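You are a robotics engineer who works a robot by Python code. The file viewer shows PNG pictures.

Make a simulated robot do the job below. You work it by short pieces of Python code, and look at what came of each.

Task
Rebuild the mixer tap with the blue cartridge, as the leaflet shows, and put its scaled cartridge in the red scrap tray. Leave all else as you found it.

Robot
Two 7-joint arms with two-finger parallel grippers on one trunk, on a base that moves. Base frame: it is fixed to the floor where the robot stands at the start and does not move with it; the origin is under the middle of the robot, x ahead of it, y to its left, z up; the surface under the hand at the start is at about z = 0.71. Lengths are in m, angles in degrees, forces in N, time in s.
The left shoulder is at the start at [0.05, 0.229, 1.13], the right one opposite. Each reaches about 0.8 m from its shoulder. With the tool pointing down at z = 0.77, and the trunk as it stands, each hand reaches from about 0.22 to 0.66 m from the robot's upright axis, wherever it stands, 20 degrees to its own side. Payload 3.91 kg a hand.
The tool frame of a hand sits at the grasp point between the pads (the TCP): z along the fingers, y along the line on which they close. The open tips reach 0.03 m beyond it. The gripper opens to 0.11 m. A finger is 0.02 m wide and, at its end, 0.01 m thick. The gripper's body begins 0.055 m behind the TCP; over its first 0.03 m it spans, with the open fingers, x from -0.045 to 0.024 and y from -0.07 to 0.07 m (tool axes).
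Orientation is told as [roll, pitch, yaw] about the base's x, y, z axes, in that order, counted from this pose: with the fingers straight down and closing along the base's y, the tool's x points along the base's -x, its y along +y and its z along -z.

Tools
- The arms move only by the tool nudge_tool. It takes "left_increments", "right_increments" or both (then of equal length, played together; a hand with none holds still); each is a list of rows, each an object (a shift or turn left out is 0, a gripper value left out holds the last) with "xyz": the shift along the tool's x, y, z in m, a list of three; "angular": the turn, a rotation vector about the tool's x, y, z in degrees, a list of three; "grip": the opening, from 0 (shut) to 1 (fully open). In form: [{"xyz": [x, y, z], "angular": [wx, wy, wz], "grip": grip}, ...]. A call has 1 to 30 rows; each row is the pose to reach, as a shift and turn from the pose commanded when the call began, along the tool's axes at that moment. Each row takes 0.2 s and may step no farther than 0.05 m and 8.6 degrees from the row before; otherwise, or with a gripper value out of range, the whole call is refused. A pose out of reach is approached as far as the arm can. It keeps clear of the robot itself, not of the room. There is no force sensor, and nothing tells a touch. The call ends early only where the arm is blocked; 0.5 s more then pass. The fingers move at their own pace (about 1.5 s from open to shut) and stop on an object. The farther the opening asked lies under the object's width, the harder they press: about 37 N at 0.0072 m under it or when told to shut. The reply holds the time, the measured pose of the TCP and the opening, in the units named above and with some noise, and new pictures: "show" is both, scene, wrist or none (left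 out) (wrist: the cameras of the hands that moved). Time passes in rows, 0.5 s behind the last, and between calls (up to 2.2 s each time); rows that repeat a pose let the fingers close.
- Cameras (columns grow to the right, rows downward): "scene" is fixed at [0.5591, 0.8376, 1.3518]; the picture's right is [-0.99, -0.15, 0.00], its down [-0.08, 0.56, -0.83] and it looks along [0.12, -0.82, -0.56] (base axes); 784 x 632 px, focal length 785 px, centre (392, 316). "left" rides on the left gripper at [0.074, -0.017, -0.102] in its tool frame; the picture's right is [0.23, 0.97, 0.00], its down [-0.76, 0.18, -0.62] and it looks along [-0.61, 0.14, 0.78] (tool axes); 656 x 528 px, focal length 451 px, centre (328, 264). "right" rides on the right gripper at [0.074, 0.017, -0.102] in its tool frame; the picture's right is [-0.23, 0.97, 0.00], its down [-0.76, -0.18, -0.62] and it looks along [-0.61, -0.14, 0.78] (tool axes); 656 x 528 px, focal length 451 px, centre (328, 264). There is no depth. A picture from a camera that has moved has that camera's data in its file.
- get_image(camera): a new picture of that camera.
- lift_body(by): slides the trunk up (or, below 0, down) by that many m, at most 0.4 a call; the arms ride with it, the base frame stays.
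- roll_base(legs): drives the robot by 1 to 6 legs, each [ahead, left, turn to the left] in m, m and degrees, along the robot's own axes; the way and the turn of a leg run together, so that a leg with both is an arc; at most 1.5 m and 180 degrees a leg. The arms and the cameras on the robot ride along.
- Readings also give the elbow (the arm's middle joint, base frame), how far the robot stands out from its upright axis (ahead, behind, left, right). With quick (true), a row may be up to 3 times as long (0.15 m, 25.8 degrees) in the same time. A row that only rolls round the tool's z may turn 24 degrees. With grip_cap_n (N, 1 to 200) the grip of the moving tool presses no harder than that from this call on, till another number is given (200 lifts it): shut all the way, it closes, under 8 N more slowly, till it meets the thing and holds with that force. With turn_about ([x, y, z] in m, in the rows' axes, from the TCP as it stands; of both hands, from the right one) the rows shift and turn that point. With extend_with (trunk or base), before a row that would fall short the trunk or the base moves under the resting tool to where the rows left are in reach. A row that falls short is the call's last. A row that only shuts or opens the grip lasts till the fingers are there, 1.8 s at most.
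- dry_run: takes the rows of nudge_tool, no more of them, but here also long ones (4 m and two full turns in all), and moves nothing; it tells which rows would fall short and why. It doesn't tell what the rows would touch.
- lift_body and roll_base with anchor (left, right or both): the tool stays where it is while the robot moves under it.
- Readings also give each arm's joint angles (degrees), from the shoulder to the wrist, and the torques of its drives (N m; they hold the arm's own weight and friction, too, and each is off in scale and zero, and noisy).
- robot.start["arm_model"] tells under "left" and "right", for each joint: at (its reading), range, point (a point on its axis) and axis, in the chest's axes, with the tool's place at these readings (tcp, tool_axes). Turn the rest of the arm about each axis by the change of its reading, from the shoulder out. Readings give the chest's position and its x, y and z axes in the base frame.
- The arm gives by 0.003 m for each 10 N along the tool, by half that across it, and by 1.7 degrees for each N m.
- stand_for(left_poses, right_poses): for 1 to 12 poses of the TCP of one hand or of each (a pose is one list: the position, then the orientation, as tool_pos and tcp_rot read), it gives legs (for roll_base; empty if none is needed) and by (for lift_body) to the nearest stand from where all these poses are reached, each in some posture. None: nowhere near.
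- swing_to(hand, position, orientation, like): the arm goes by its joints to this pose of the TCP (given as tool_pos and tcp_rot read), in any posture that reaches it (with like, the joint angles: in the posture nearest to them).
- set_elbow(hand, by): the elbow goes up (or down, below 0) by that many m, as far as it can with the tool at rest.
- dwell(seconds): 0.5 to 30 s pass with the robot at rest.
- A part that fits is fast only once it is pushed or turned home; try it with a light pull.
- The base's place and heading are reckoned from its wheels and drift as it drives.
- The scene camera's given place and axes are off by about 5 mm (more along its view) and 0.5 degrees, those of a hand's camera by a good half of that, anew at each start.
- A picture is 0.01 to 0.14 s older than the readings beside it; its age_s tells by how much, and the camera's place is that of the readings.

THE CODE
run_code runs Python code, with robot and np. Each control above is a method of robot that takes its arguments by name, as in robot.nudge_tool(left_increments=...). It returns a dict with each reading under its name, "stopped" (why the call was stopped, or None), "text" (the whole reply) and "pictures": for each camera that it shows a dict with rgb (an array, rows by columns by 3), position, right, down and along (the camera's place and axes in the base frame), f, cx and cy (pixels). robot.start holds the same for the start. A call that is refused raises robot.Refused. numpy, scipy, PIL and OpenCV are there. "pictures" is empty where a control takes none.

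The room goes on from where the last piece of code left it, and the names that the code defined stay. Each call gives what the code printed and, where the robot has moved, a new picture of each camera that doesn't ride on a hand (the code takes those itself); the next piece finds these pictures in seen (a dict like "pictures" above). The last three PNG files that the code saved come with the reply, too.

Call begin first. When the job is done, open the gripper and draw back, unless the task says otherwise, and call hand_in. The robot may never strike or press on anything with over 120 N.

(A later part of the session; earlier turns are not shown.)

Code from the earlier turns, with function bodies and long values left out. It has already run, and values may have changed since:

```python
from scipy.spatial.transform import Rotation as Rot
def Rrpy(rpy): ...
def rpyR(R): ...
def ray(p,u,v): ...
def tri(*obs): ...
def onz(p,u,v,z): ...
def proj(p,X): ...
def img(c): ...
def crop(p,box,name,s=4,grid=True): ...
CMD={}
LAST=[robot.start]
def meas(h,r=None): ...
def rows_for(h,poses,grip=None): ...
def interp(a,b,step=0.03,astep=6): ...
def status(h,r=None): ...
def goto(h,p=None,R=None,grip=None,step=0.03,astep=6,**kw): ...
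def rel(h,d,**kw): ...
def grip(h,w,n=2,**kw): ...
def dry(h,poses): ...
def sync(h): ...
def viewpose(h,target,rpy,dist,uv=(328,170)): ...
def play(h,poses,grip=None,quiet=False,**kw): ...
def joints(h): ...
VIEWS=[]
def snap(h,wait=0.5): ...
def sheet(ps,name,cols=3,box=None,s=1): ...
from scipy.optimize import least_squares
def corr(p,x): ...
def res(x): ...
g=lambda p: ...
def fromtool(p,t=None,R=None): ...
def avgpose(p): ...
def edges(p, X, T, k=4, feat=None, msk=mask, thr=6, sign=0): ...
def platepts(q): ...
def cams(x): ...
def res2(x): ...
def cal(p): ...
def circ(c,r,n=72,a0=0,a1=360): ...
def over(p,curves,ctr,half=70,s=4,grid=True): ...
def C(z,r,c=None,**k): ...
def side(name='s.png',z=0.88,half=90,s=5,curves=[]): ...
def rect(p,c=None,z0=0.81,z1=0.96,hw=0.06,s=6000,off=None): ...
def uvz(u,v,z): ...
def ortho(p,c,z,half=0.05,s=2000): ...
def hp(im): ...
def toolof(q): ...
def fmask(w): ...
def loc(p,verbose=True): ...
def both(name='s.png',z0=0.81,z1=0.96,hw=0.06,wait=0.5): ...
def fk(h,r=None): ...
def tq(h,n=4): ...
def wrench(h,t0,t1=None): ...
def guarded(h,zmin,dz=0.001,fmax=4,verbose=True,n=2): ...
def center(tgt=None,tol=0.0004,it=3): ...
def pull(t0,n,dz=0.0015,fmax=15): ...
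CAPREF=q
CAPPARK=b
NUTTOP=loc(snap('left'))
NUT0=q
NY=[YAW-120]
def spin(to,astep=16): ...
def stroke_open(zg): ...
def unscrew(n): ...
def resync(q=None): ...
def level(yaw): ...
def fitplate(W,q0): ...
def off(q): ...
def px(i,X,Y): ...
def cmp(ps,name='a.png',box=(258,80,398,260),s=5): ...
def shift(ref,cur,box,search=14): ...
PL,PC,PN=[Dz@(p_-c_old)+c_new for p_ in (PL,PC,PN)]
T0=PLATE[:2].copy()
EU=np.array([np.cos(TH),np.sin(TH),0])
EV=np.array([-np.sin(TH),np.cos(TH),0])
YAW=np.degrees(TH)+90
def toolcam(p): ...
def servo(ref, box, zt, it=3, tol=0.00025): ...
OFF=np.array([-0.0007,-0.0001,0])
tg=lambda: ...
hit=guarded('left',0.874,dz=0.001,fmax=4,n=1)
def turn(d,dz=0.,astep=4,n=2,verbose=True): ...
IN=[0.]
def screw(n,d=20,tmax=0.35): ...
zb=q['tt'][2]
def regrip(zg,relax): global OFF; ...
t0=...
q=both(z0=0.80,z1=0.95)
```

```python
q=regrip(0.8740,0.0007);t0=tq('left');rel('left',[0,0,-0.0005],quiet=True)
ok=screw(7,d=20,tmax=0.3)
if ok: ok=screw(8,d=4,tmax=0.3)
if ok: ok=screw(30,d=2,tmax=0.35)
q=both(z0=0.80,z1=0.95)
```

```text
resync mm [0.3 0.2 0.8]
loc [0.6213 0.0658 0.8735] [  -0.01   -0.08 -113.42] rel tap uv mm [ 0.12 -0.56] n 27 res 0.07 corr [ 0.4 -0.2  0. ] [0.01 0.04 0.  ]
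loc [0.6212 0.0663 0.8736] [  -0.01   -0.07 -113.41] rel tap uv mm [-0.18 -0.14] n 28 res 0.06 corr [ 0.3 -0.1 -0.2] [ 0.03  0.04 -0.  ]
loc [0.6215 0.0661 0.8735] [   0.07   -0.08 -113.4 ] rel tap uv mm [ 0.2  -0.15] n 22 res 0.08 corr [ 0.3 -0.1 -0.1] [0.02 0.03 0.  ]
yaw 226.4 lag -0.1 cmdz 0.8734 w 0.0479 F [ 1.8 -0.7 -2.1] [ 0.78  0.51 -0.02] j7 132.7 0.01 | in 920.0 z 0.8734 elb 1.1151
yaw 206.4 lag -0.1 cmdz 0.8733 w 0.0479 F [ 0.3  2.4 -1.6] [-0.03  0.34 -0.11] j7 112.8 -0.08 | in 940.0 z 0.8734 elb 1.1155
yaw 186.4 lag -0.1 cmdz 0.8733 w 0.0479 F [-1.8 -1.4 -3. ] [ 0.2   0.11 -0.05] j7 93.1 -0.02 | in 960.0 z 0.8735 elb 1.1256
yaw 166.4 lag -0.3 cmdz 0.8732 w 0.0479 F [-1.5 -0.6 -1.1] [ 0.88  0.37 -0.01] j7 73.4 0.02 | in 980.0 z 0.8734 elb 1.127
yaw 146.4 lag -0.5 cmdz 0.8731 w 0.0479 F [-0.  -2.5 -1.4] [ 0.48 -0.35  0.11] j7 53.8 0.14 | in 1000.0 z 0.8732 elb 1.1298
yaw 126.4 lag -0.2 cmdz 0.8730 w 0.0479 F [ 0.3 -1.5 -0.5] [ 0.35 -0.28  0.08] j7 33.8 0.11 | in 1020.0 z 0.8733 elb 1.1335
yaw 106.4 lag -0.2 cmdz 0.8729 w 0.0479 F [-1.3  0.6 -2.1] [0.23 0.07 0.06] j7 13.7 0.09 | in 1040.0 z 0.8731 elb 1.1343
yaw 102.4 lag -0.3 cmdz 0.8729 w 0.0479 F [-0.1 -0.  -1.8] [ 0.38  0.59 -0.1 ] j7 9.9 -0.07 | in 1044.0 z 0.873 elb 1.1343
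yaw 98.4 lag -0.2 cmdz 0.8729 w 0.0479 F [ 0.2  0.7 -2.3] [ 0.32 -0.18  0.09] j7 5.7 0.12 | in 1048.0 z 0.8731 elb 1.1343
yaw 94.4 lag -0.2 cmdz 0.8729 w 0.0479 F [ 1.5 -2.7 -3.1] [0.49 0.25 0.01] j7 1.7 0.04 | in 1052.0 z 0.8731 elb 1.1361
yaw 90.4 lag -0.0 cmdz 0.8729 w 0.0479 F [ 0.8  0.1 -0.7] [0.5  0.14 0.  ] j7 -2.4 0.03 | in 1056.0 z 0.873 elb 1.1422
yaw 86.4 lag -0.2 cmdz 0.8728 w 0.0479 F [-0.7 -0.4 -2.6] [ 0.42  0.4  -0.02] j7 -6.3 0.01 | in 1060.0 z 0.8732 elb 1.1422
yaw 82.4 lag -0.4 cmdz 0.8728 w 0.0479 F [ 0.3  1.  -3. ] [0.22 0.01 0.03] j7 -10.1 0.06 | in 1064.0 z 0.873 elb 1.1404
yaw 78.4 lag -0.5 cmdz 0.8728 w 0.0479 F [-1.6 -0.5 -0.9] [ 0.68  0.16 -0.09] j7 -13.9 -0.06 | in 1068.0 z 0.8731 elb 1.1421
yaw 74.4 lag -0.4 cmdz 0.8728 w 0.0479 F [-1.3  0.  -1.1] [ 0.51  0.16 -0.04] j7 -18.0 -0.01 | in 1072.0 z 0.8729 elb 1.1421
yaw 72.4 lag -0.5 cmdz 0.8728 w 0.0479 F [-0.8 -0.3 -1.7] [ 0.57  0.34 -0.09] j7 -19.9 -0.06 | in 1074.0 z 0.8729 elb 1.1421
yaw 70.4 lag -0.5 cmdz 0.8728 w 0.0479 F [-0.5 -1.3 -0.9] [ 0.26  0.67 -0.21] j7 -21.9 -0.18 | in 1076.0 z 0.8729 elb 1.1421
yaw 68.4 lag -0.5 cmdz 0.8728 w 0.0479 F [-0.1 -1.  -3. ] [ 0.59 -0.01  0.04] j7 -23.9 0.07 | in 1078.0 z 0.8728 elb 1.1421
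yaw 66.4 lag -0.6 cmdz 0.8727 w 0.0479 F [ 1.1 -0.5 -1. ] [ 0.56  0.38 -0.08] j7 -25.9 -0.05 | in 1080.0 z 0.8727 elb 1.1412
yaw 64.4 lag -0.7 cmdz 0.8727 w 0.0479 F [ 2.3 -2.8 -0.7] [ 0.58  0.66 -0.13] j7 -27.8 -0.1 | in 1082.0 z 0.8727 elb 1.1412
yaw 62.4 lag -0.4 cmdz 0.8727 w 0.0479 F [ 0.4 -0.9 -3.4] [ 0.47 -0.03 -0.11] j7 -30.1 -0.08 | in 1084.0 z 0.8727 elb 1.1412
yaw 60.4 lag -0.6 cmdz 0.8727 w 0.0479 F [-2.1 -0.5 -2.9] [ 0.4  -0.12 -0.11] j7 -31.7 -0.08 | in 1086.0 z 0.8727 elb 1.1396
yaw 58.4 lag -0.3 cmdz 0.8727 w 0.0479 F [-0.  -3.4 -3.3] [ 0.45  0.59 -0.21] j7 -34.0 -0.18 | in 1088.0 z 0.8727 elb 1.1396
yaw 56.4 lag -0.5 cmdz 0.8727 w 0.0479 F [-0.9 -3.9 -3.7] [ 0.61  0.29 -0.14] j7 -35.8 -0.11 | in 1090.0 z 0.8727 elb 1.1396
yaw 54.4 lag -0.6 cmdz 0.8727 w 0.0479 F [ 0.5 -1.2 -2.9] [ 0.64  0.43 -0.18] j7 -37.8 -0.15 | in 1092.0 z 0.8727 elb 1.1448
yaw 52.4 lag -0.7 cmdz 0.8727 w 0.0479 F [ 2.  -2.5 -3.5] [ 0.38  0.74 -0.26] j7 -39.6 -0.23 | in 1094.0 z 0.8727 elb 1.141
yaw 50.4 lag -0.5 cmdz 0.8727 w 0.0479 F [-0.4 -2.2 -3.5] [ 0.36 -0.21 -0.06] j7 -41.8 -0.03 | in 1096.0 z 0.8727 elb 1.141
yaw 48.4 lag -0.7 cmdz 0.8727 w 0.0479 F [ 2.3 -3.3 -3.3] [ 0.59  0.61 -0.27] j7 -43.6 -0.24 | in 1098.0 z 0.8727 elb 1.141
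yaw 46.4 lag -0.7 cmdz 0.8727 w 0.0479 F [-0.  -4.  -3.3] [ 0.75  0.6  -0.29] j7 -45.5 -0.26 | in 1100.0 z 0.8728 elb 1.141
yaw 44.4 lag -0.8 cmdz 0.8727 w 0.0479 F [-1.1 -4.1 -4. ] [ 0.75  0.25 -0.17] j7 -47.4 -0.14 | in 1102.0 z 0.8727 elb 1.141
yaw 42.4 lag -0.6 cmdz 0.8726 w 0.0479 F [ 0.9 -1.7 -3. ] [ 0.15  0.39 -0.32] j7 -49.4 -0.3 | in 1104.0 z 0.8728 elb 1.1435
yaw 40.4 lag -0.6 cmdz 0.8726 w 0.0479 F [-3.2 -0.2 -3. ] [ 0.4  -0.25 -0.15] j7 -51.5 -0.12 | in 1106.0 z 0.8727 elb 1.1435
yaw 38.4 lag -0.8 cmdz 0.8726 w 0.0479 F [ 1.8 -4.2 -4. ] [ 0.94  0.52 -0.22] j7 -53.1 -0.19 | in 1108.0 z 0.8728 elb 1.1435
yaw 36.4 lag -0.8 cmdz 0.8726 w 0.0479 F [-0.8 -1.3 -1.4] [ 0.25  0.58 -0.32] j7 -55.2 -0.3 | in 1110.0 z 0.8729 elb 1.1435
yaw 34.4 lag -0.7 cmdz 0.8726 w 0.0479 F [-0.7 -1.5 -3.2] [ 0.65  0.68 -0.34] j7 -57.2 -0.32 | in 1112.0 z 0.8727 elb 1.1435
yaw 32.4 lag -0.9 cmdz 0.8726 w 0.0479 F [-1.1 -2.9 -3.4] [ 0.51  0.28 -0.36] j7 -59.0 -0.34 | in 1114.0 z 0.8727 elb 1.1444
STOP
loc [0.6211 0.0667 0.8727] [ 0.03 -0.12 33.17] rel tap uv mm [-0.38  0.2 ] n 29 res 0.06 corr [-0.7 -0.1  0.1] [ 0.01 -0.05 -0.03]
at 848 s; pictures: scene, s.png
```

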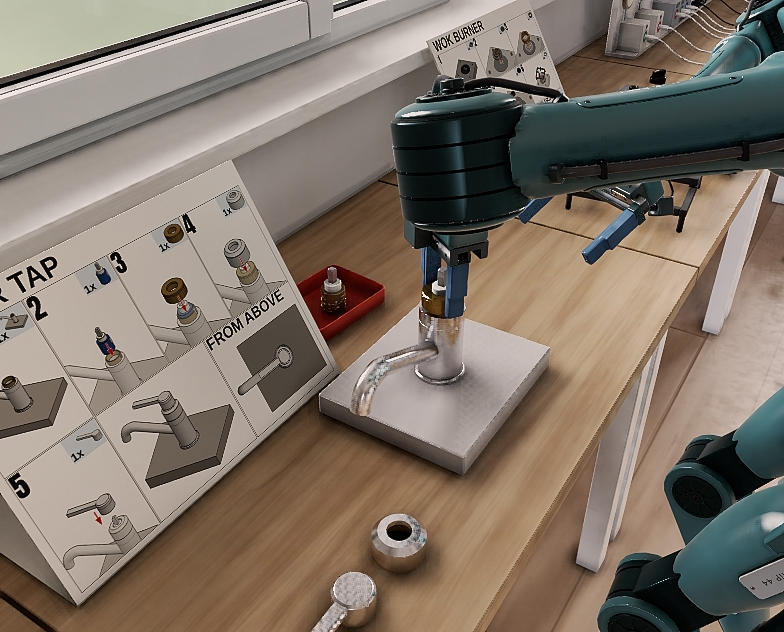

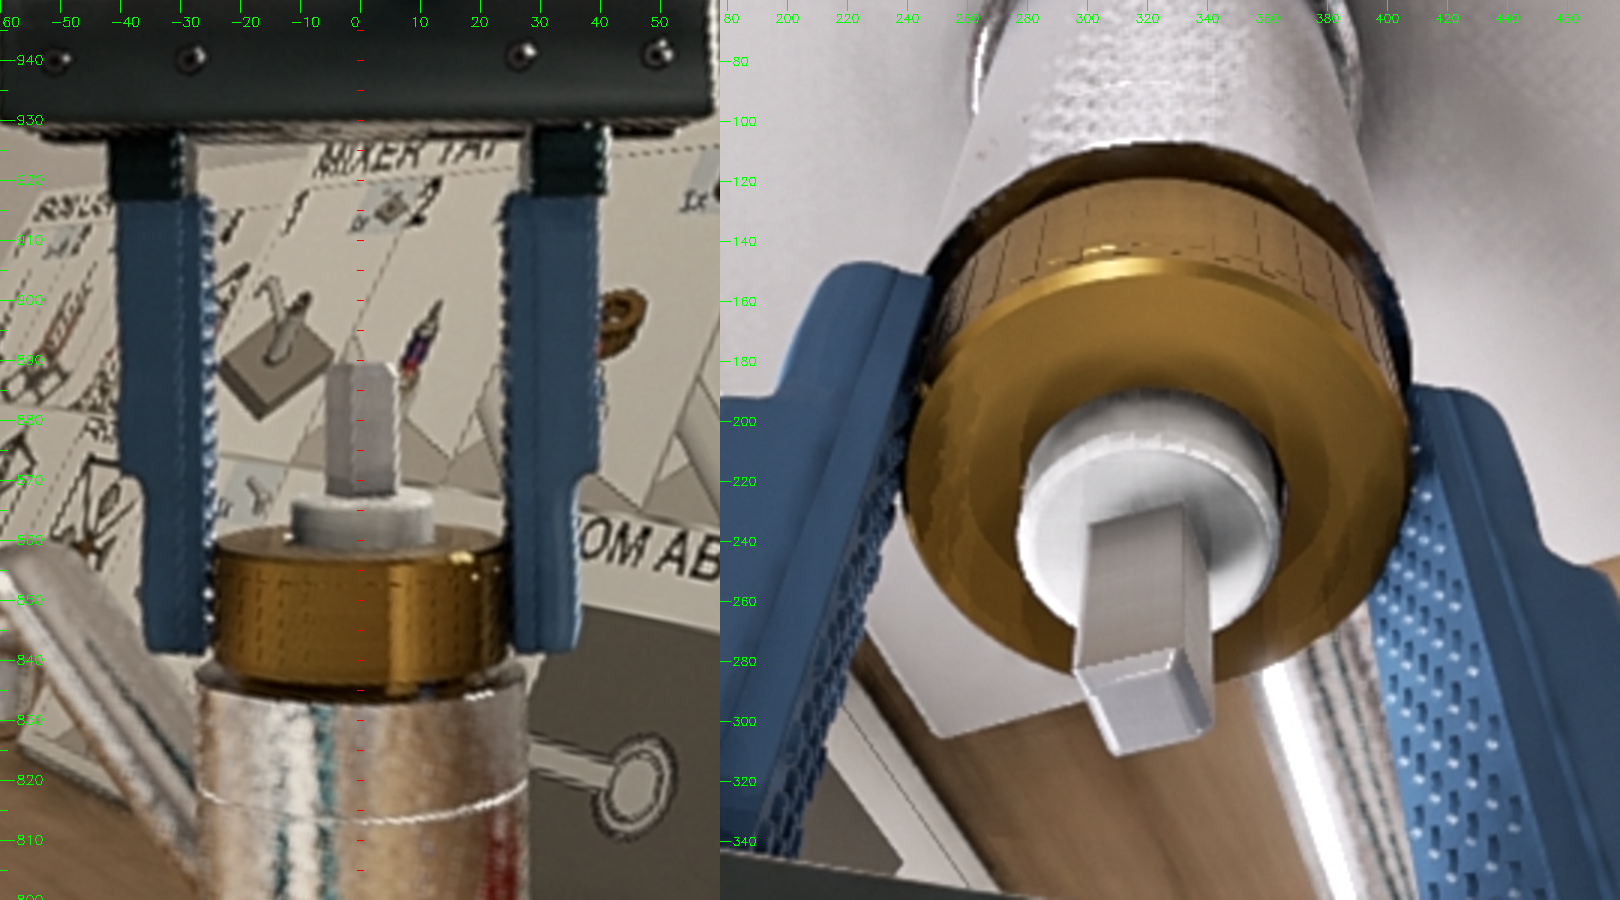

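```python
a=VIEWS[-38];b=VIEWS[-1]
ok=screw(10,d=2,tmax=0.5) if False else None
for k in range(10):
    F,lag=turn(-2,n=2);IN[0]+=2;print('| in',IN[0])
    if abs(F[5])>0.5 or abs(lag)>1.6: break
q=both(z0=0.80,z1=0.95)
sheet([a,b,q],'a.png',cols=1,box=(230,105,420,185),s=6)
```

```text
yaw 30.4 lag -0.7 cmdz 0.8726 w 0.0479 F [-1.1 -3.3 -1.9] [ 0.77  0.36 -0.25] j7 -61.1 -0.23 | in 1116.0
yaw 28.4 lag -0.6 cmdz 0.8726 w 0.0479 F [-2.5 -1.7 -1.8] [ 0.38  0.01 -0.26] j7 -63.2 -0.24 | in 1118.0
yaw 26.4 lag -0.7 cmdz 0.8726 w 0.0479 F [ 0.8 -4.2 -2.3] [ 0.8   0.99 -0.35] j7 -65.0 -0.32 | in 1120.0
yaw 24.4 lag -0.8 cmdz 0.8726 w 0.0479 F [-1.2 -3.9 -2.2] [ 0.82  0.38 -0.24] j7 -66.9 -0.22 | in 1122.0
yaw 22.4 lag -0.7 cmdz 0.8726 w 0.0479 F [-2.2 -1.7 -2. ] [ 0.28  0.13 -0.32] j7 -68.8 -0.3 | in 1124.0
yaw 20.4 lag -0.7 cmdz 0.8726 w 0.0479 F [ 1.6 -3.  -1.5] [ 0.57  0.28 -0.29] j7 -70.9 -0.26 | in 1126.0
yaw 18.4 lag -0.8 cmdz 0.8726 w 0.0479 F [ 2.4 -4.2 -1.7] [ 0.83  0.29 -0.21] j7 -72.8 -0.19 | in 1128.0
yaw 16.4 lag -0.8 cmdz 0.8726 w 0.0479 F [ 3.1 -4.4 -1.5] [ 0.89  0.49 -0.34] j7 -74.8 -0.32 | in 1130.0
yaw 14.4 lag -0.7 cmdz 0.8726 w 0.0479 F [ 1.8 -2.8 -1.5] [ 0.49  0.09 -0.31] j7 -76.9 -0.29 | in 1132.0
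yaw 12.4 lag -0.9 cmdz 0.8726 w 0.0479 F [ 3.7 -3.6 -1. ] [ 0.64  0.78 -0.43] j7 -78.7 -0.41 | in 1134.0
loc [0.6213 0.0666 0.8727] [ 0.03 -0.1  13.23] rel tap uv mm [-0.19  0.14] n 34 res 0.06 corr [-0.3  0.1  0.8] [-0.01 -0.04  0.03]
at 863 s; pictures: scene, s.png, a.png
```

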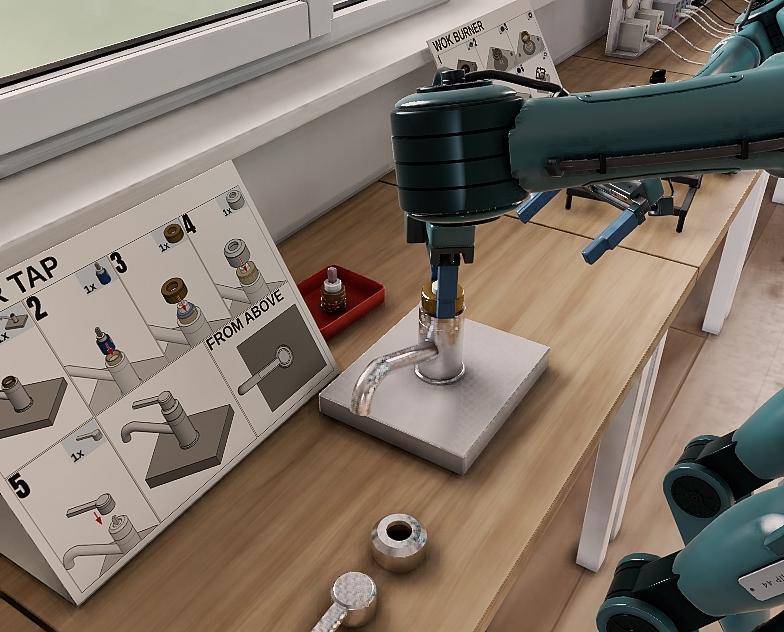

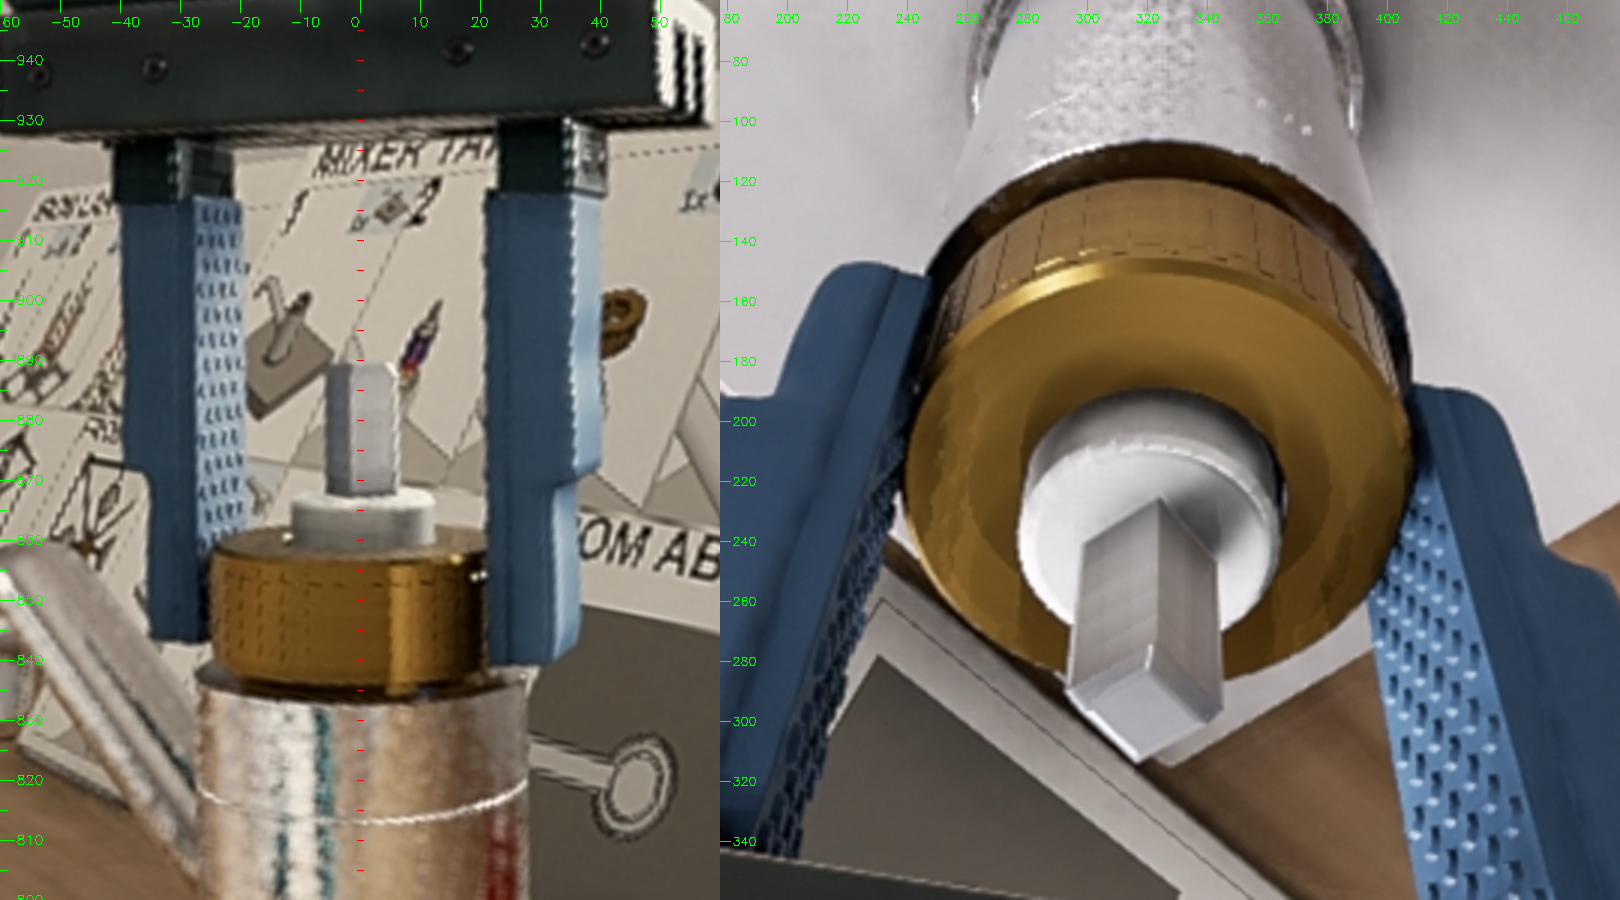

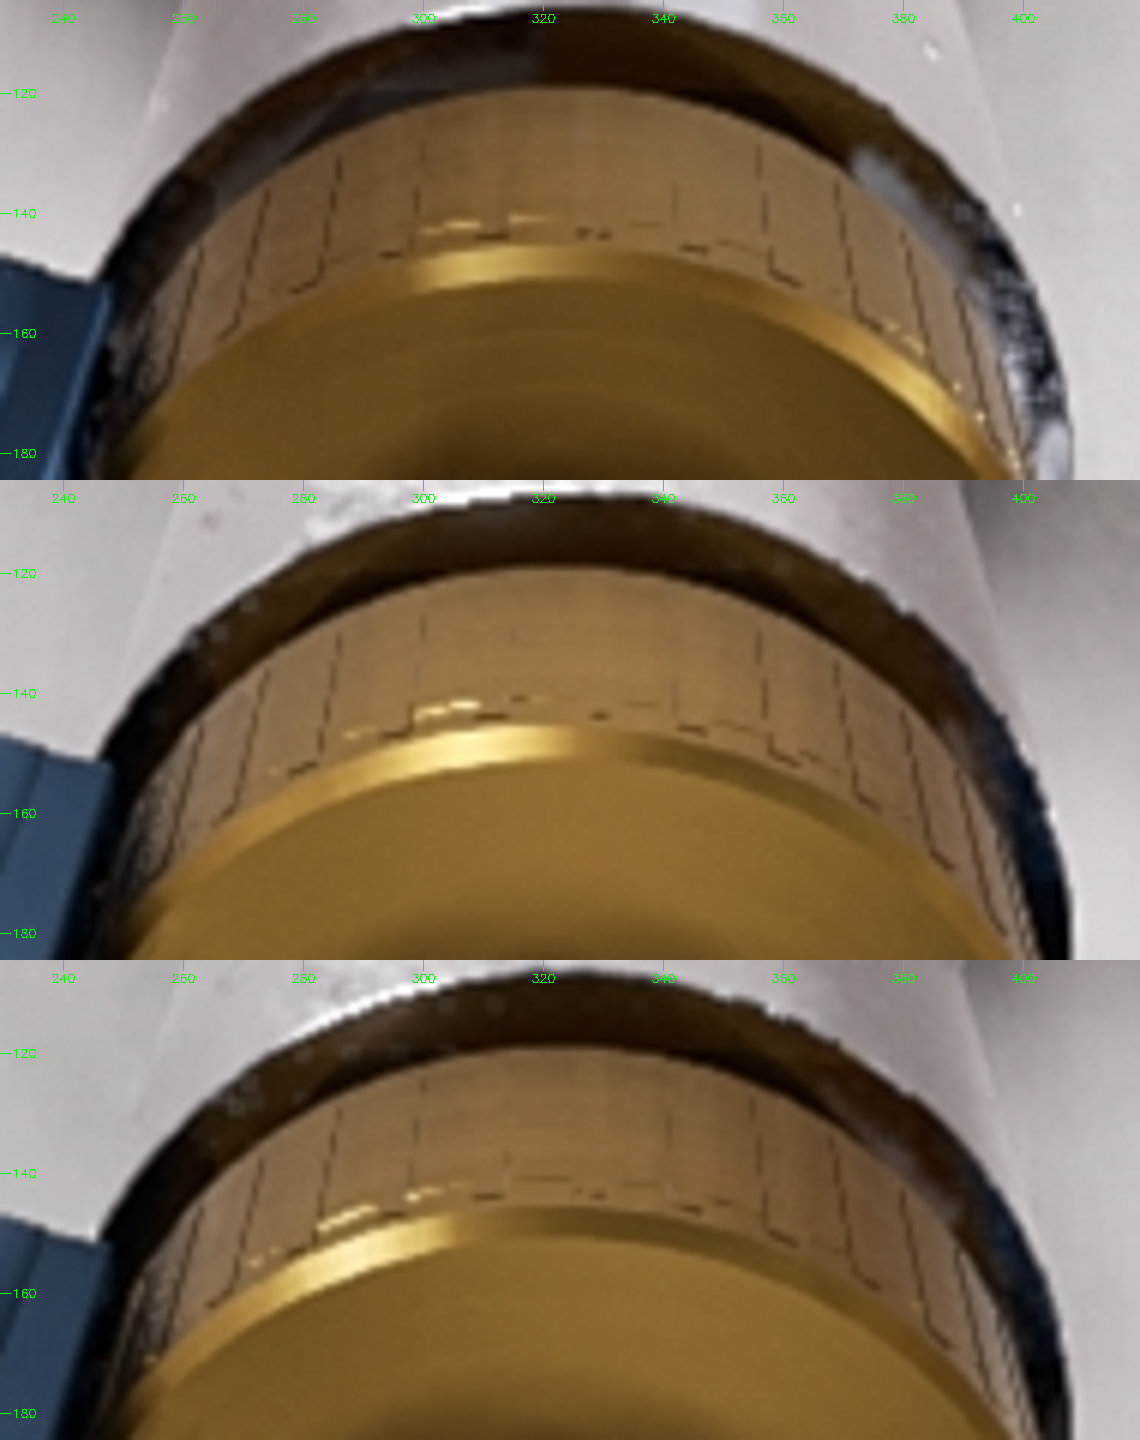

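```python
turn(0.7,n=1);print()
grip('left',0.072);spin(YAW-120);resync();goto('left',[*T0,0.8728],quiet=True);center(it=3,tol=0.0003);n1=loc(snap('left'))
goto('left',[*T0,0.95],step=0.012);spin(YAW);center(it=2);n2=both(z0=0.81,z1=0.96)
def fitcirc(qs,c,r,z,a0=0,a1=360,free='xyz',k=3,**kw):
    x=np.array([*c,z,r])
    idx=['xyzr'.index(f) for f in free]
    for kk in (k,2):
        EE=[]
        for q in qs:
            ca=np.degrees(np.arctan2(*(q['position'][:2]-x[:2])[::-1]))
            X,T=circ(x[:3],x[3],90,ca+a0,ca+a1);EE.append((ca,edges(q,X,T,kk,msk=fmask(q['w']),**kw)))
        def f(v):
            y=x.copy();y[idx]=v
            return np.concatenate([np.sum((proj(q,circ(y[:3],y[3],90,ca+a0,ca+a1)[0][E[:,0].astype(int)])-E[:,1:3])*E[:,3:5],1) for q,(ca,E) in zip(qs,EE)])
        s=least_squares(f,x[idx],loss='cauchy',f_scale=.3,x_scale=.001);x[idx]=s.x
    return x,np.median(abs(s.fun)),len(s.fun)
cmp([NUT0,n1],'a.png',box=(230,95,420,315),s=4);cmp([NUTTOP,n2],'b.png',box=(255,40,405,190),s=5)
for nm,a,b,bx1,bx2 in (('low',NUT0,n1,(290,100,360,112),(285,112,365,152)),('high',NUTTOP,n2,(295,48,360,60),(295,62,360,80))):
    print(nm,'rim',shift(a,b,bx1,5),'nut',shift(a,b,bx2,5))
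```

```text
yaw 13.1 lag -0.2 cmdz 0.8726 w 0.0479 F [ 3.1 -1.8 -0.8] [ 0.9   0.86 -0.14] j7 -78.8 -0.12 
left t 864.9 pos [0.6209 0.0676 0.8735] rot [0.0, -0.1, 13.3] w 0.0719 err mm [-0.6  0.7  0.9] deg [ 0.  -0.1  0.2] stop None
resync mm [-0.2  0.9 -0.6]
loc [0.6209 0.0662 0.8733] [  0.03  -0.17 -53.21] rel tap uv mm [-0.4  -0.39] n 26 res 0.07 corr [ 0.6  0.4 -0.2] [-0.03  0.04 -0.  ]
loc [0.6209 0.0662 0.8732] [  0.03  -0.16 -53.21] rel tap uv mm [-0.41 -0.32] n 27 res 0.1 corr [ 0.6  0.4 -0.2] [-0.02  0.04  0.  ]
loc [0.6209 0.0663 0.8732] [  0.03  -0.16 -53.21] rel tap uv mm [-0.43 -0.29] n 27 res 0.08 corr [ 0.5  0.3 -0.2] [-0.02  0.04 -0.  ]
loc [0.6221 0.0656 0.8732] [ -0.02  -0.18 -53.24] rel tap uv mm [ 0.93 -0.48] n 26 res 0.1 corr [0.1 0.3 0.4] [-0.04 -0.01 -0.01]
left t 872.1 pos [0.6202 0.0645 0.9506] rot [0.0, -0.2, -53.2] w 0.0719 err mm [-1.2 -1.9  0.6] deg [-0.2 -0.1  0.4] stop None
loc [0.6214 0.065  0.9506] [ 0.2  -0.02 66.74] rel tap uv mm [ 0.51 -1.24] n 40 res 0.09 corr [-0.3 -0.2  0.4] [-0.   -0.02 -0.02]
loc [0.6209 0.0671 0.9505] [ 0.16 -0.04 66.71] rel tap uv mm [-0.71  0.49] n 40 res 0.08 corr [-0.2 -0.1 -0.1] [ 0.01 -0.01 -0.02]
loc [0.6211 0.0664 0.9502] [ 0.14 -0.02 66.61] rel tap uv mm [-0.31 -0.07] n 40 res 0.08 corr [-0.1  0.1 -0.8] [ 0.02  0.02 -0.04]
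low rim (array([ 1.  , -4.25]), 0.98) nut (array([ 1. , -4.5]), 0.87)
high rim (array([-0.75, -2.5 ]), 0.96) nut (array([-1.  , -2.75]), 0.96)
at 877 s; pictures: scene, s.png, a.png, b.png
```

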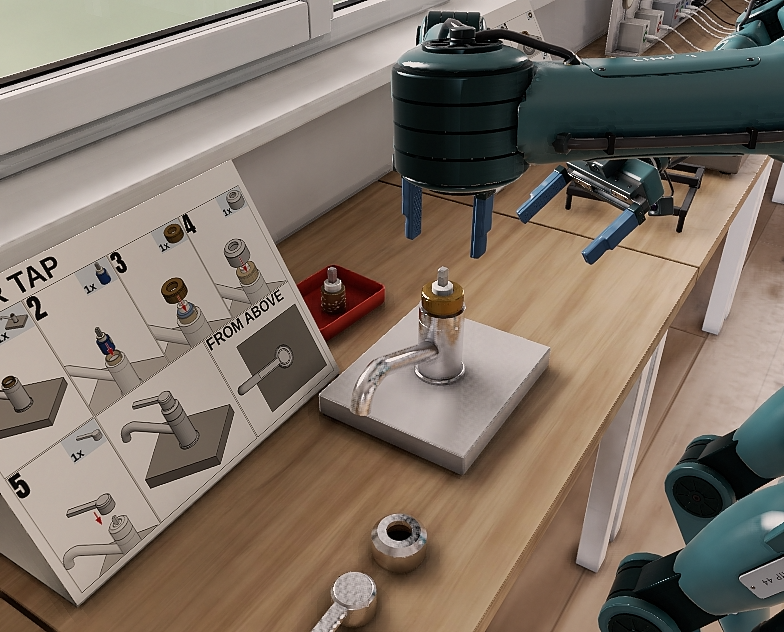

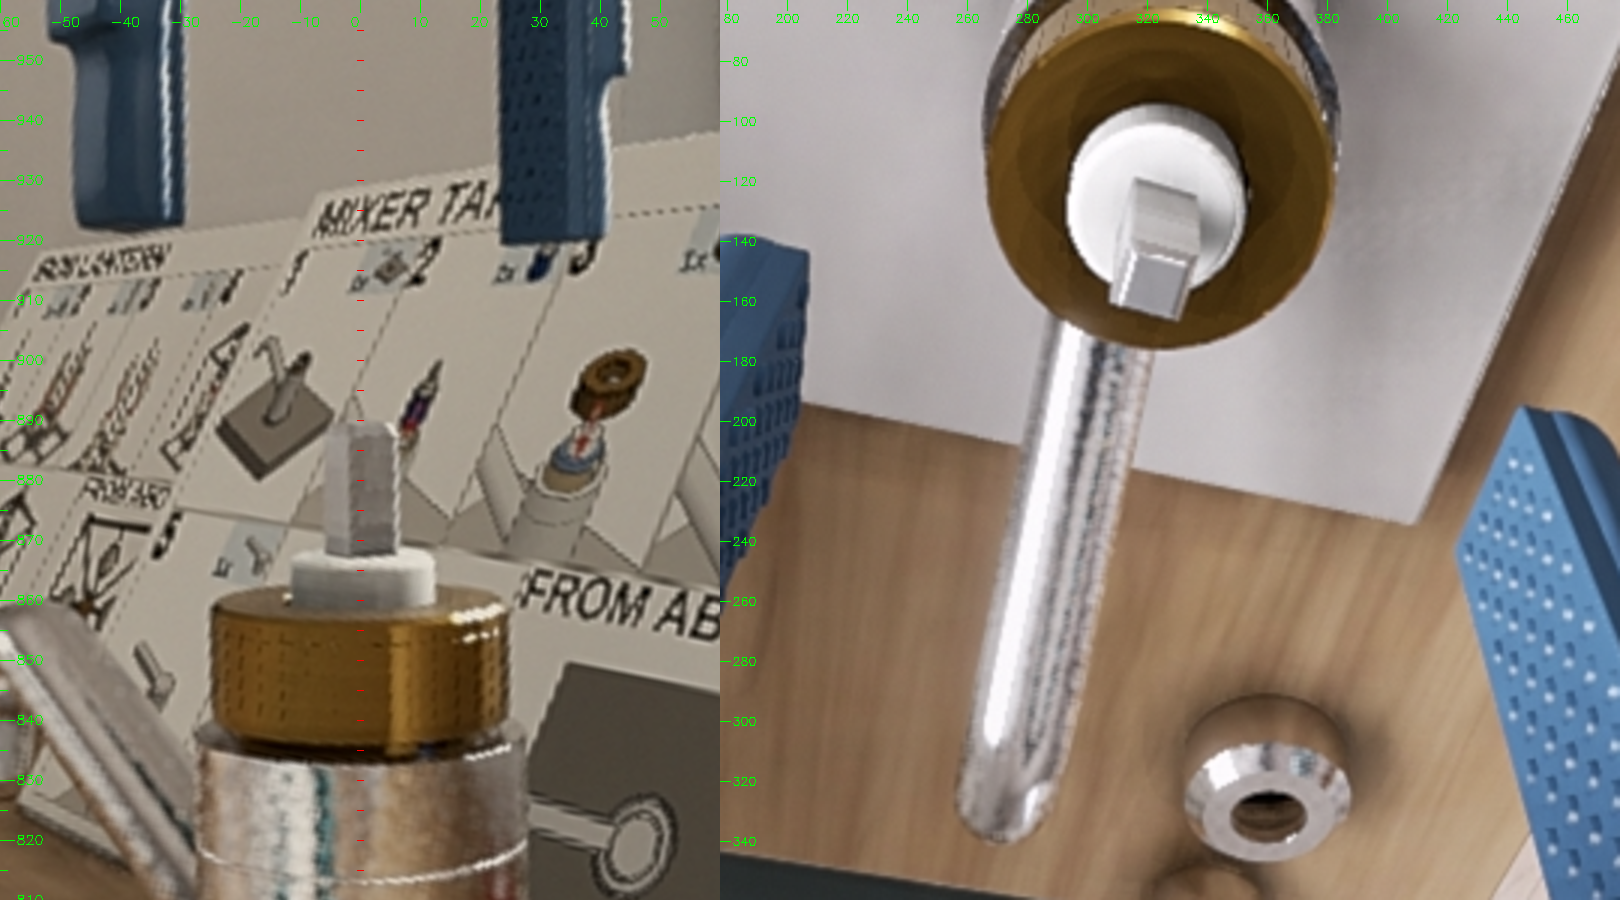

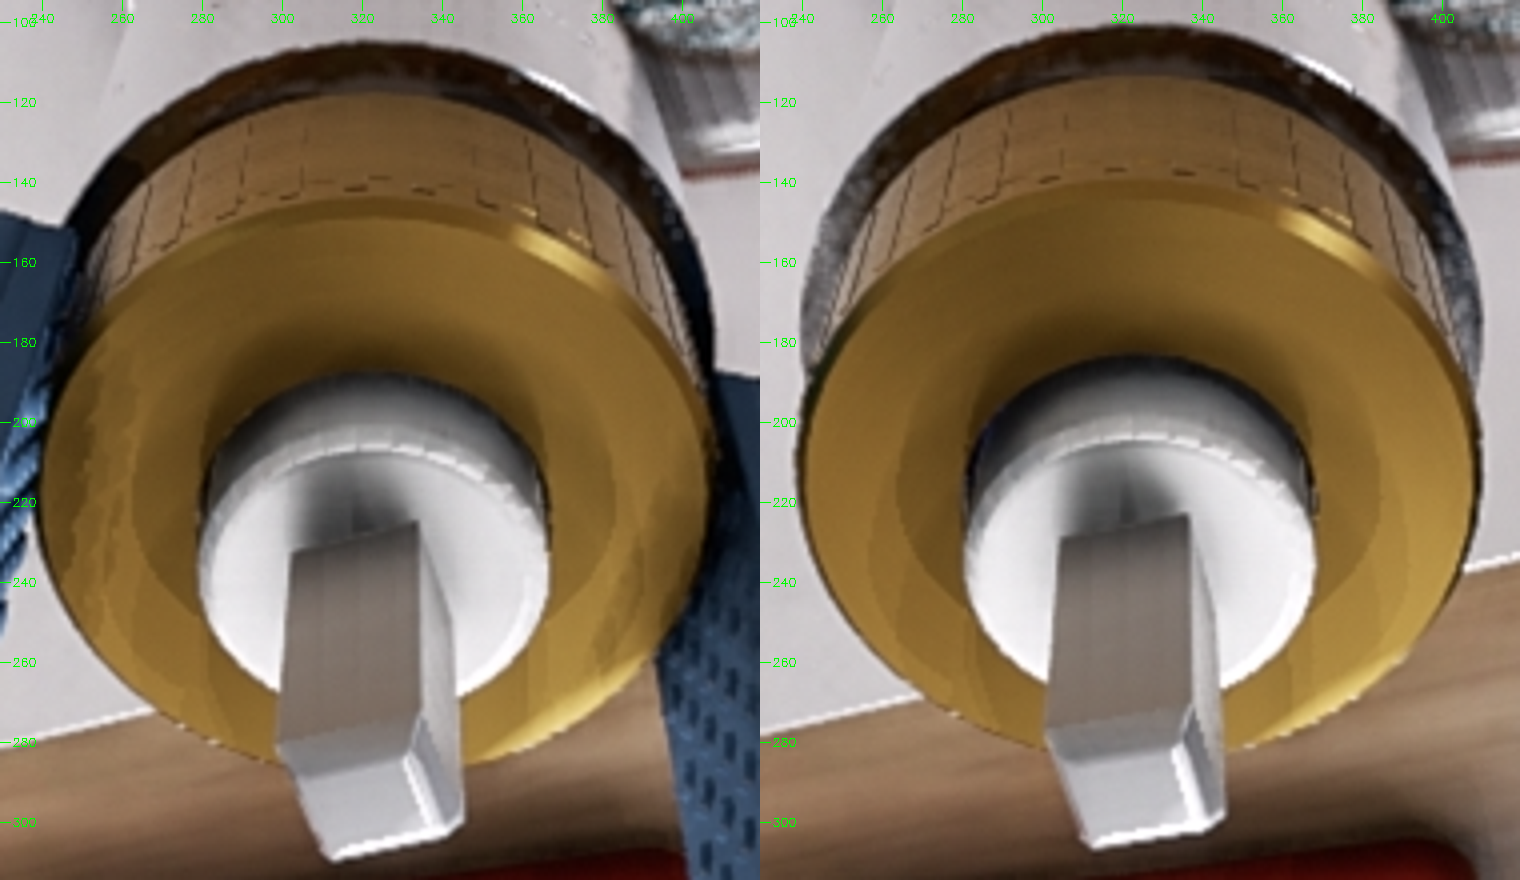

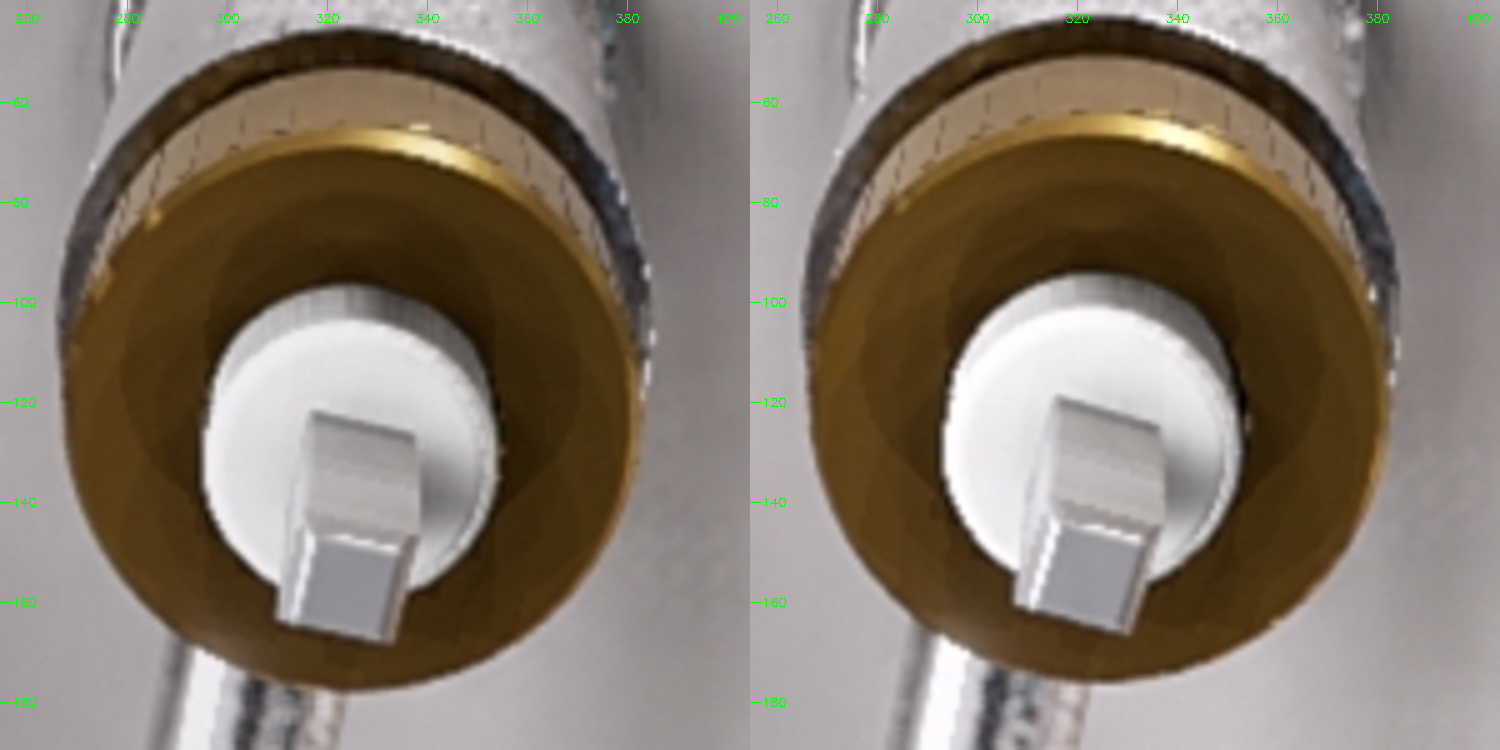

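```python
STEMNOW=n2
resync()
goto('left',[*PC[:2],0.95],grip=0.08/0.11);goto('left',[*PC[:2],0.80]);goto('left',[*PC[:2],0.7445],step=0.012)
bx=(262,190,385,292)
print('park vs held',shift(CAPREF,CAPPARK,bx))
p=servo(CAPPARK,bx,0.002,it=4,tol=0.0003)
grip('left',0.060,n=2,quiet=True);grip('left',0.0,n=3)
rel('left',[0,0,0.02],step=0.006);rel('left',[0,0,0.06],step=0.02);b=snap('left')
cmp([CAPREF,p,b],box=(215,100,435,315),s=3);print(shift(CAPREF,b,bx),shift(CAPREF,b,(250,130,400,310)))
```

```text
resync mm [-0.8 -0.5  0.1]
left t 879.4 pos [0.6304 0.3233 0.9508] rot [0.1, 0.2, 66.5] w 0.08 err mm [-2.1 -1.   0.8] deg [-0.1  0.2  0.1] stop None
left t 880.9 pos [0.6307 0.3221 0.8005] rot [0.0, -0.1, 66.7] w 0.08 err mm [-1.8 -2.2  0.5] deg [ 0.1 -0.   0.3] stop None
left t 882.2 pos [0.6297 0.3224 0.7437] rot [0.0, 0.0, 66.7] w 0.08 err mm [-2.8 -1.9 -0.8] deg [-0.   0.   0.3] stop None
park vs held (array([-0.25,  1.  ]), 0.36)
px [-7.75  4.5 ] 0.71 tool mm [-1.95 -1.71  0.  ]
px [-0.25 -0.25] 0.87 tool mm [ 0.07 -0.08  0.  ]
left t 885.6 pos [0.6323 0.3237 0.7436] rot [0.0, 0.0, 66.7] w 0.0542 err mm [-2.6 -1.7 -0.9] deg [-0.   0.   0.3] stop None
left t 886.8 pos [0.6342 0.3255 0.7637] rot [0.0, 0.0, 66.7] w 0.0542 err mm [-0.7  0.1 -0.8] deg [-0.   0.   0.3] stop None
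left t 887.9 pos [0.6329 0.3237 0.8255] rot [0.0, 0.0, 66.6] w 0.0542 err mm [-2.  -1.7  1. ] deg [-0.   0.   0.2] stop None
(array([-0.5 ,  0.75]), 0.38) (array([-0.25,  1.  ]), 0.47)
at 888 s; pictures: scene, a.png
```

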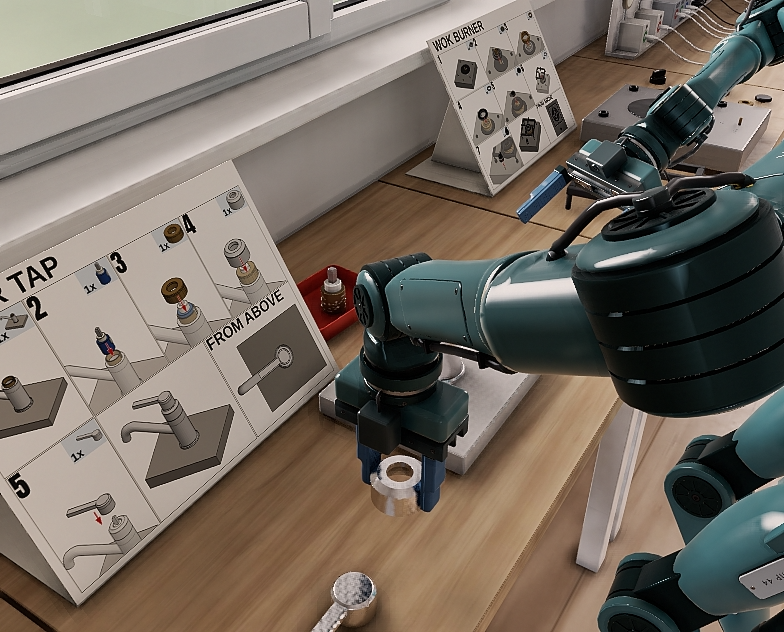

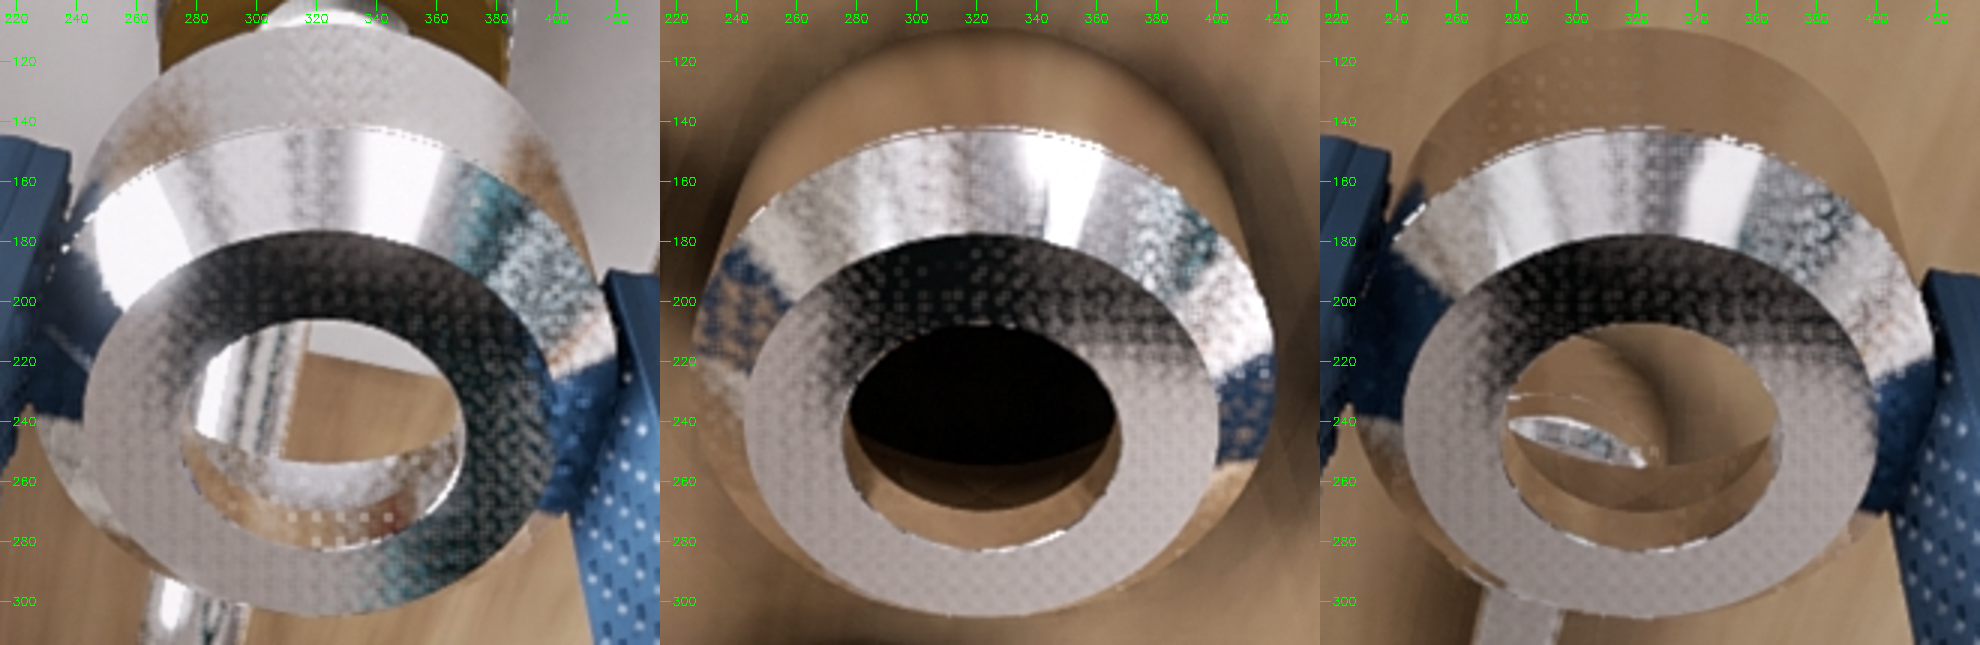

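```python
goto('left',[*PC[:2],0.95]);goto('left',[*T0,0.95]);level(YAW)
TG=T0+(-0.0001*EU-0.0004*EV)[:2]
def center(tgt=None,tol=0.0004,it=3,gain=0.6):
    tgt=T0 if tgt is None else np.array(tgt)
    for i in range(it+1):
        q=loc(snap('left'));e=tgt-q['tt'][:2]
        if np.linalg.norm(e)<tol or np.linalg.norm(e)>0.005 or i==it: break
        rel('left',[*(e*(gain if np.linalg.norm(e)<0.002 else 1)),0],quiet=True)
    return q
goto('left',[*TG,0.93],step=0.007);center(TG,it=1,tol=0.0008)
goto('left',[*CMD['left'][0][:2],0.900],step=0.005);center(TG,it=5,tol=0.00035);q=both(z0=0.81,z1=0.96)
```

```text
left t 889.8 pos [0.6311 0.3244 0.9505] rot [0.0, 0.2, 66.7] w 0.0542 err mm [-1.4  0.1  0.5] deg [-0.2  0.1  0.3] stop None
left t 892.0 pos [0.6217 0.0647 0.951 ] rot [0.0, 0.1, 66.7] w 0.0542 err mm [ 0.3 -1.7  1. ] deg [-0.1  0.   0.3] stop None
left t 893.8 pos [0.6217 0.0666 0.9297] rot [0.0, 0.1, 66.6] w 0.0542 err mm [ 0.6  0.6 -0.3] deg [-0.1  0.   0.2] stop None
loc [0.6218 0.0663 0.9295] [ 0.06  0.06 66.64] rel tap uv mm [0.41 0.14] n 26 res 0.09 corr [-0.  -0.3  0.5] [ 0.  0. -0.]
left t 895.8 pos [0.6212 0.0679 0.8983] rot [0.1, 0.1, 66.6] w 0.0542 err mm [ 0.1  1.9 -1.7] deg [-0.1  0.1  0.2] stop None
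loc [0.6209 0.0677 0.8984] [-0.05  0.08 66.57] rel tap uv mm [-1.02  1.01] n 23 res 0.18 corr [-0.2 -0.3  0.5] [ 0.01 -0.03 -0.  ]
loc [0.6219 0.0665 0.8995] [-0.07  0.11 66.77] rel tap uv mm [0.44 0.36] n 24 res 0.14 corr [ 0.  -0.5  0.1] [ 0.06 -0.01  0.  ]
loc [0.6212 0.0666 0.8994] [ 0.01  0.05 66.71] rel tap uv mm [-0.28  0.09] n 23 res 0.17 corr [-0.1 -0.   0.4] [-0.01 -0.02  0.01]
loc [0.6212 0.0655 0.8993] [-0.03 -0.09 66.65] rel tap uv mm [ 0.14 -0.86] n 23 res 0.2 corr [-0.2  0.4  0.5] [-0.07 -0.03 -0.02]
loc [0.6211 0.0669 0.899 ] [-0.06  0.04 66.67] rel tap uv mm [-0.51  0.36] n 23 res 0.14 corr [0.2 0.2 0.4] [-0.03  0.02  0.01]
loc [0.621  0.0668 0.8991] [-0.07  0.04 66.66] rel tap uv mm [-0.49  0.27] n 23 res 0.16 corr [0.2 0.2 0.4] [-0.04  0.02  0.02]
loc [0.621  0.0668 0.8991] [-0.07  0.04 66.66] rel tap uv mm [-0.48  0.24] n 23 res 0.15 corr [0.2 0.2 0.3] [-0.04  0.02  0.01]
at 902 s; pictures: scene, s.png
```

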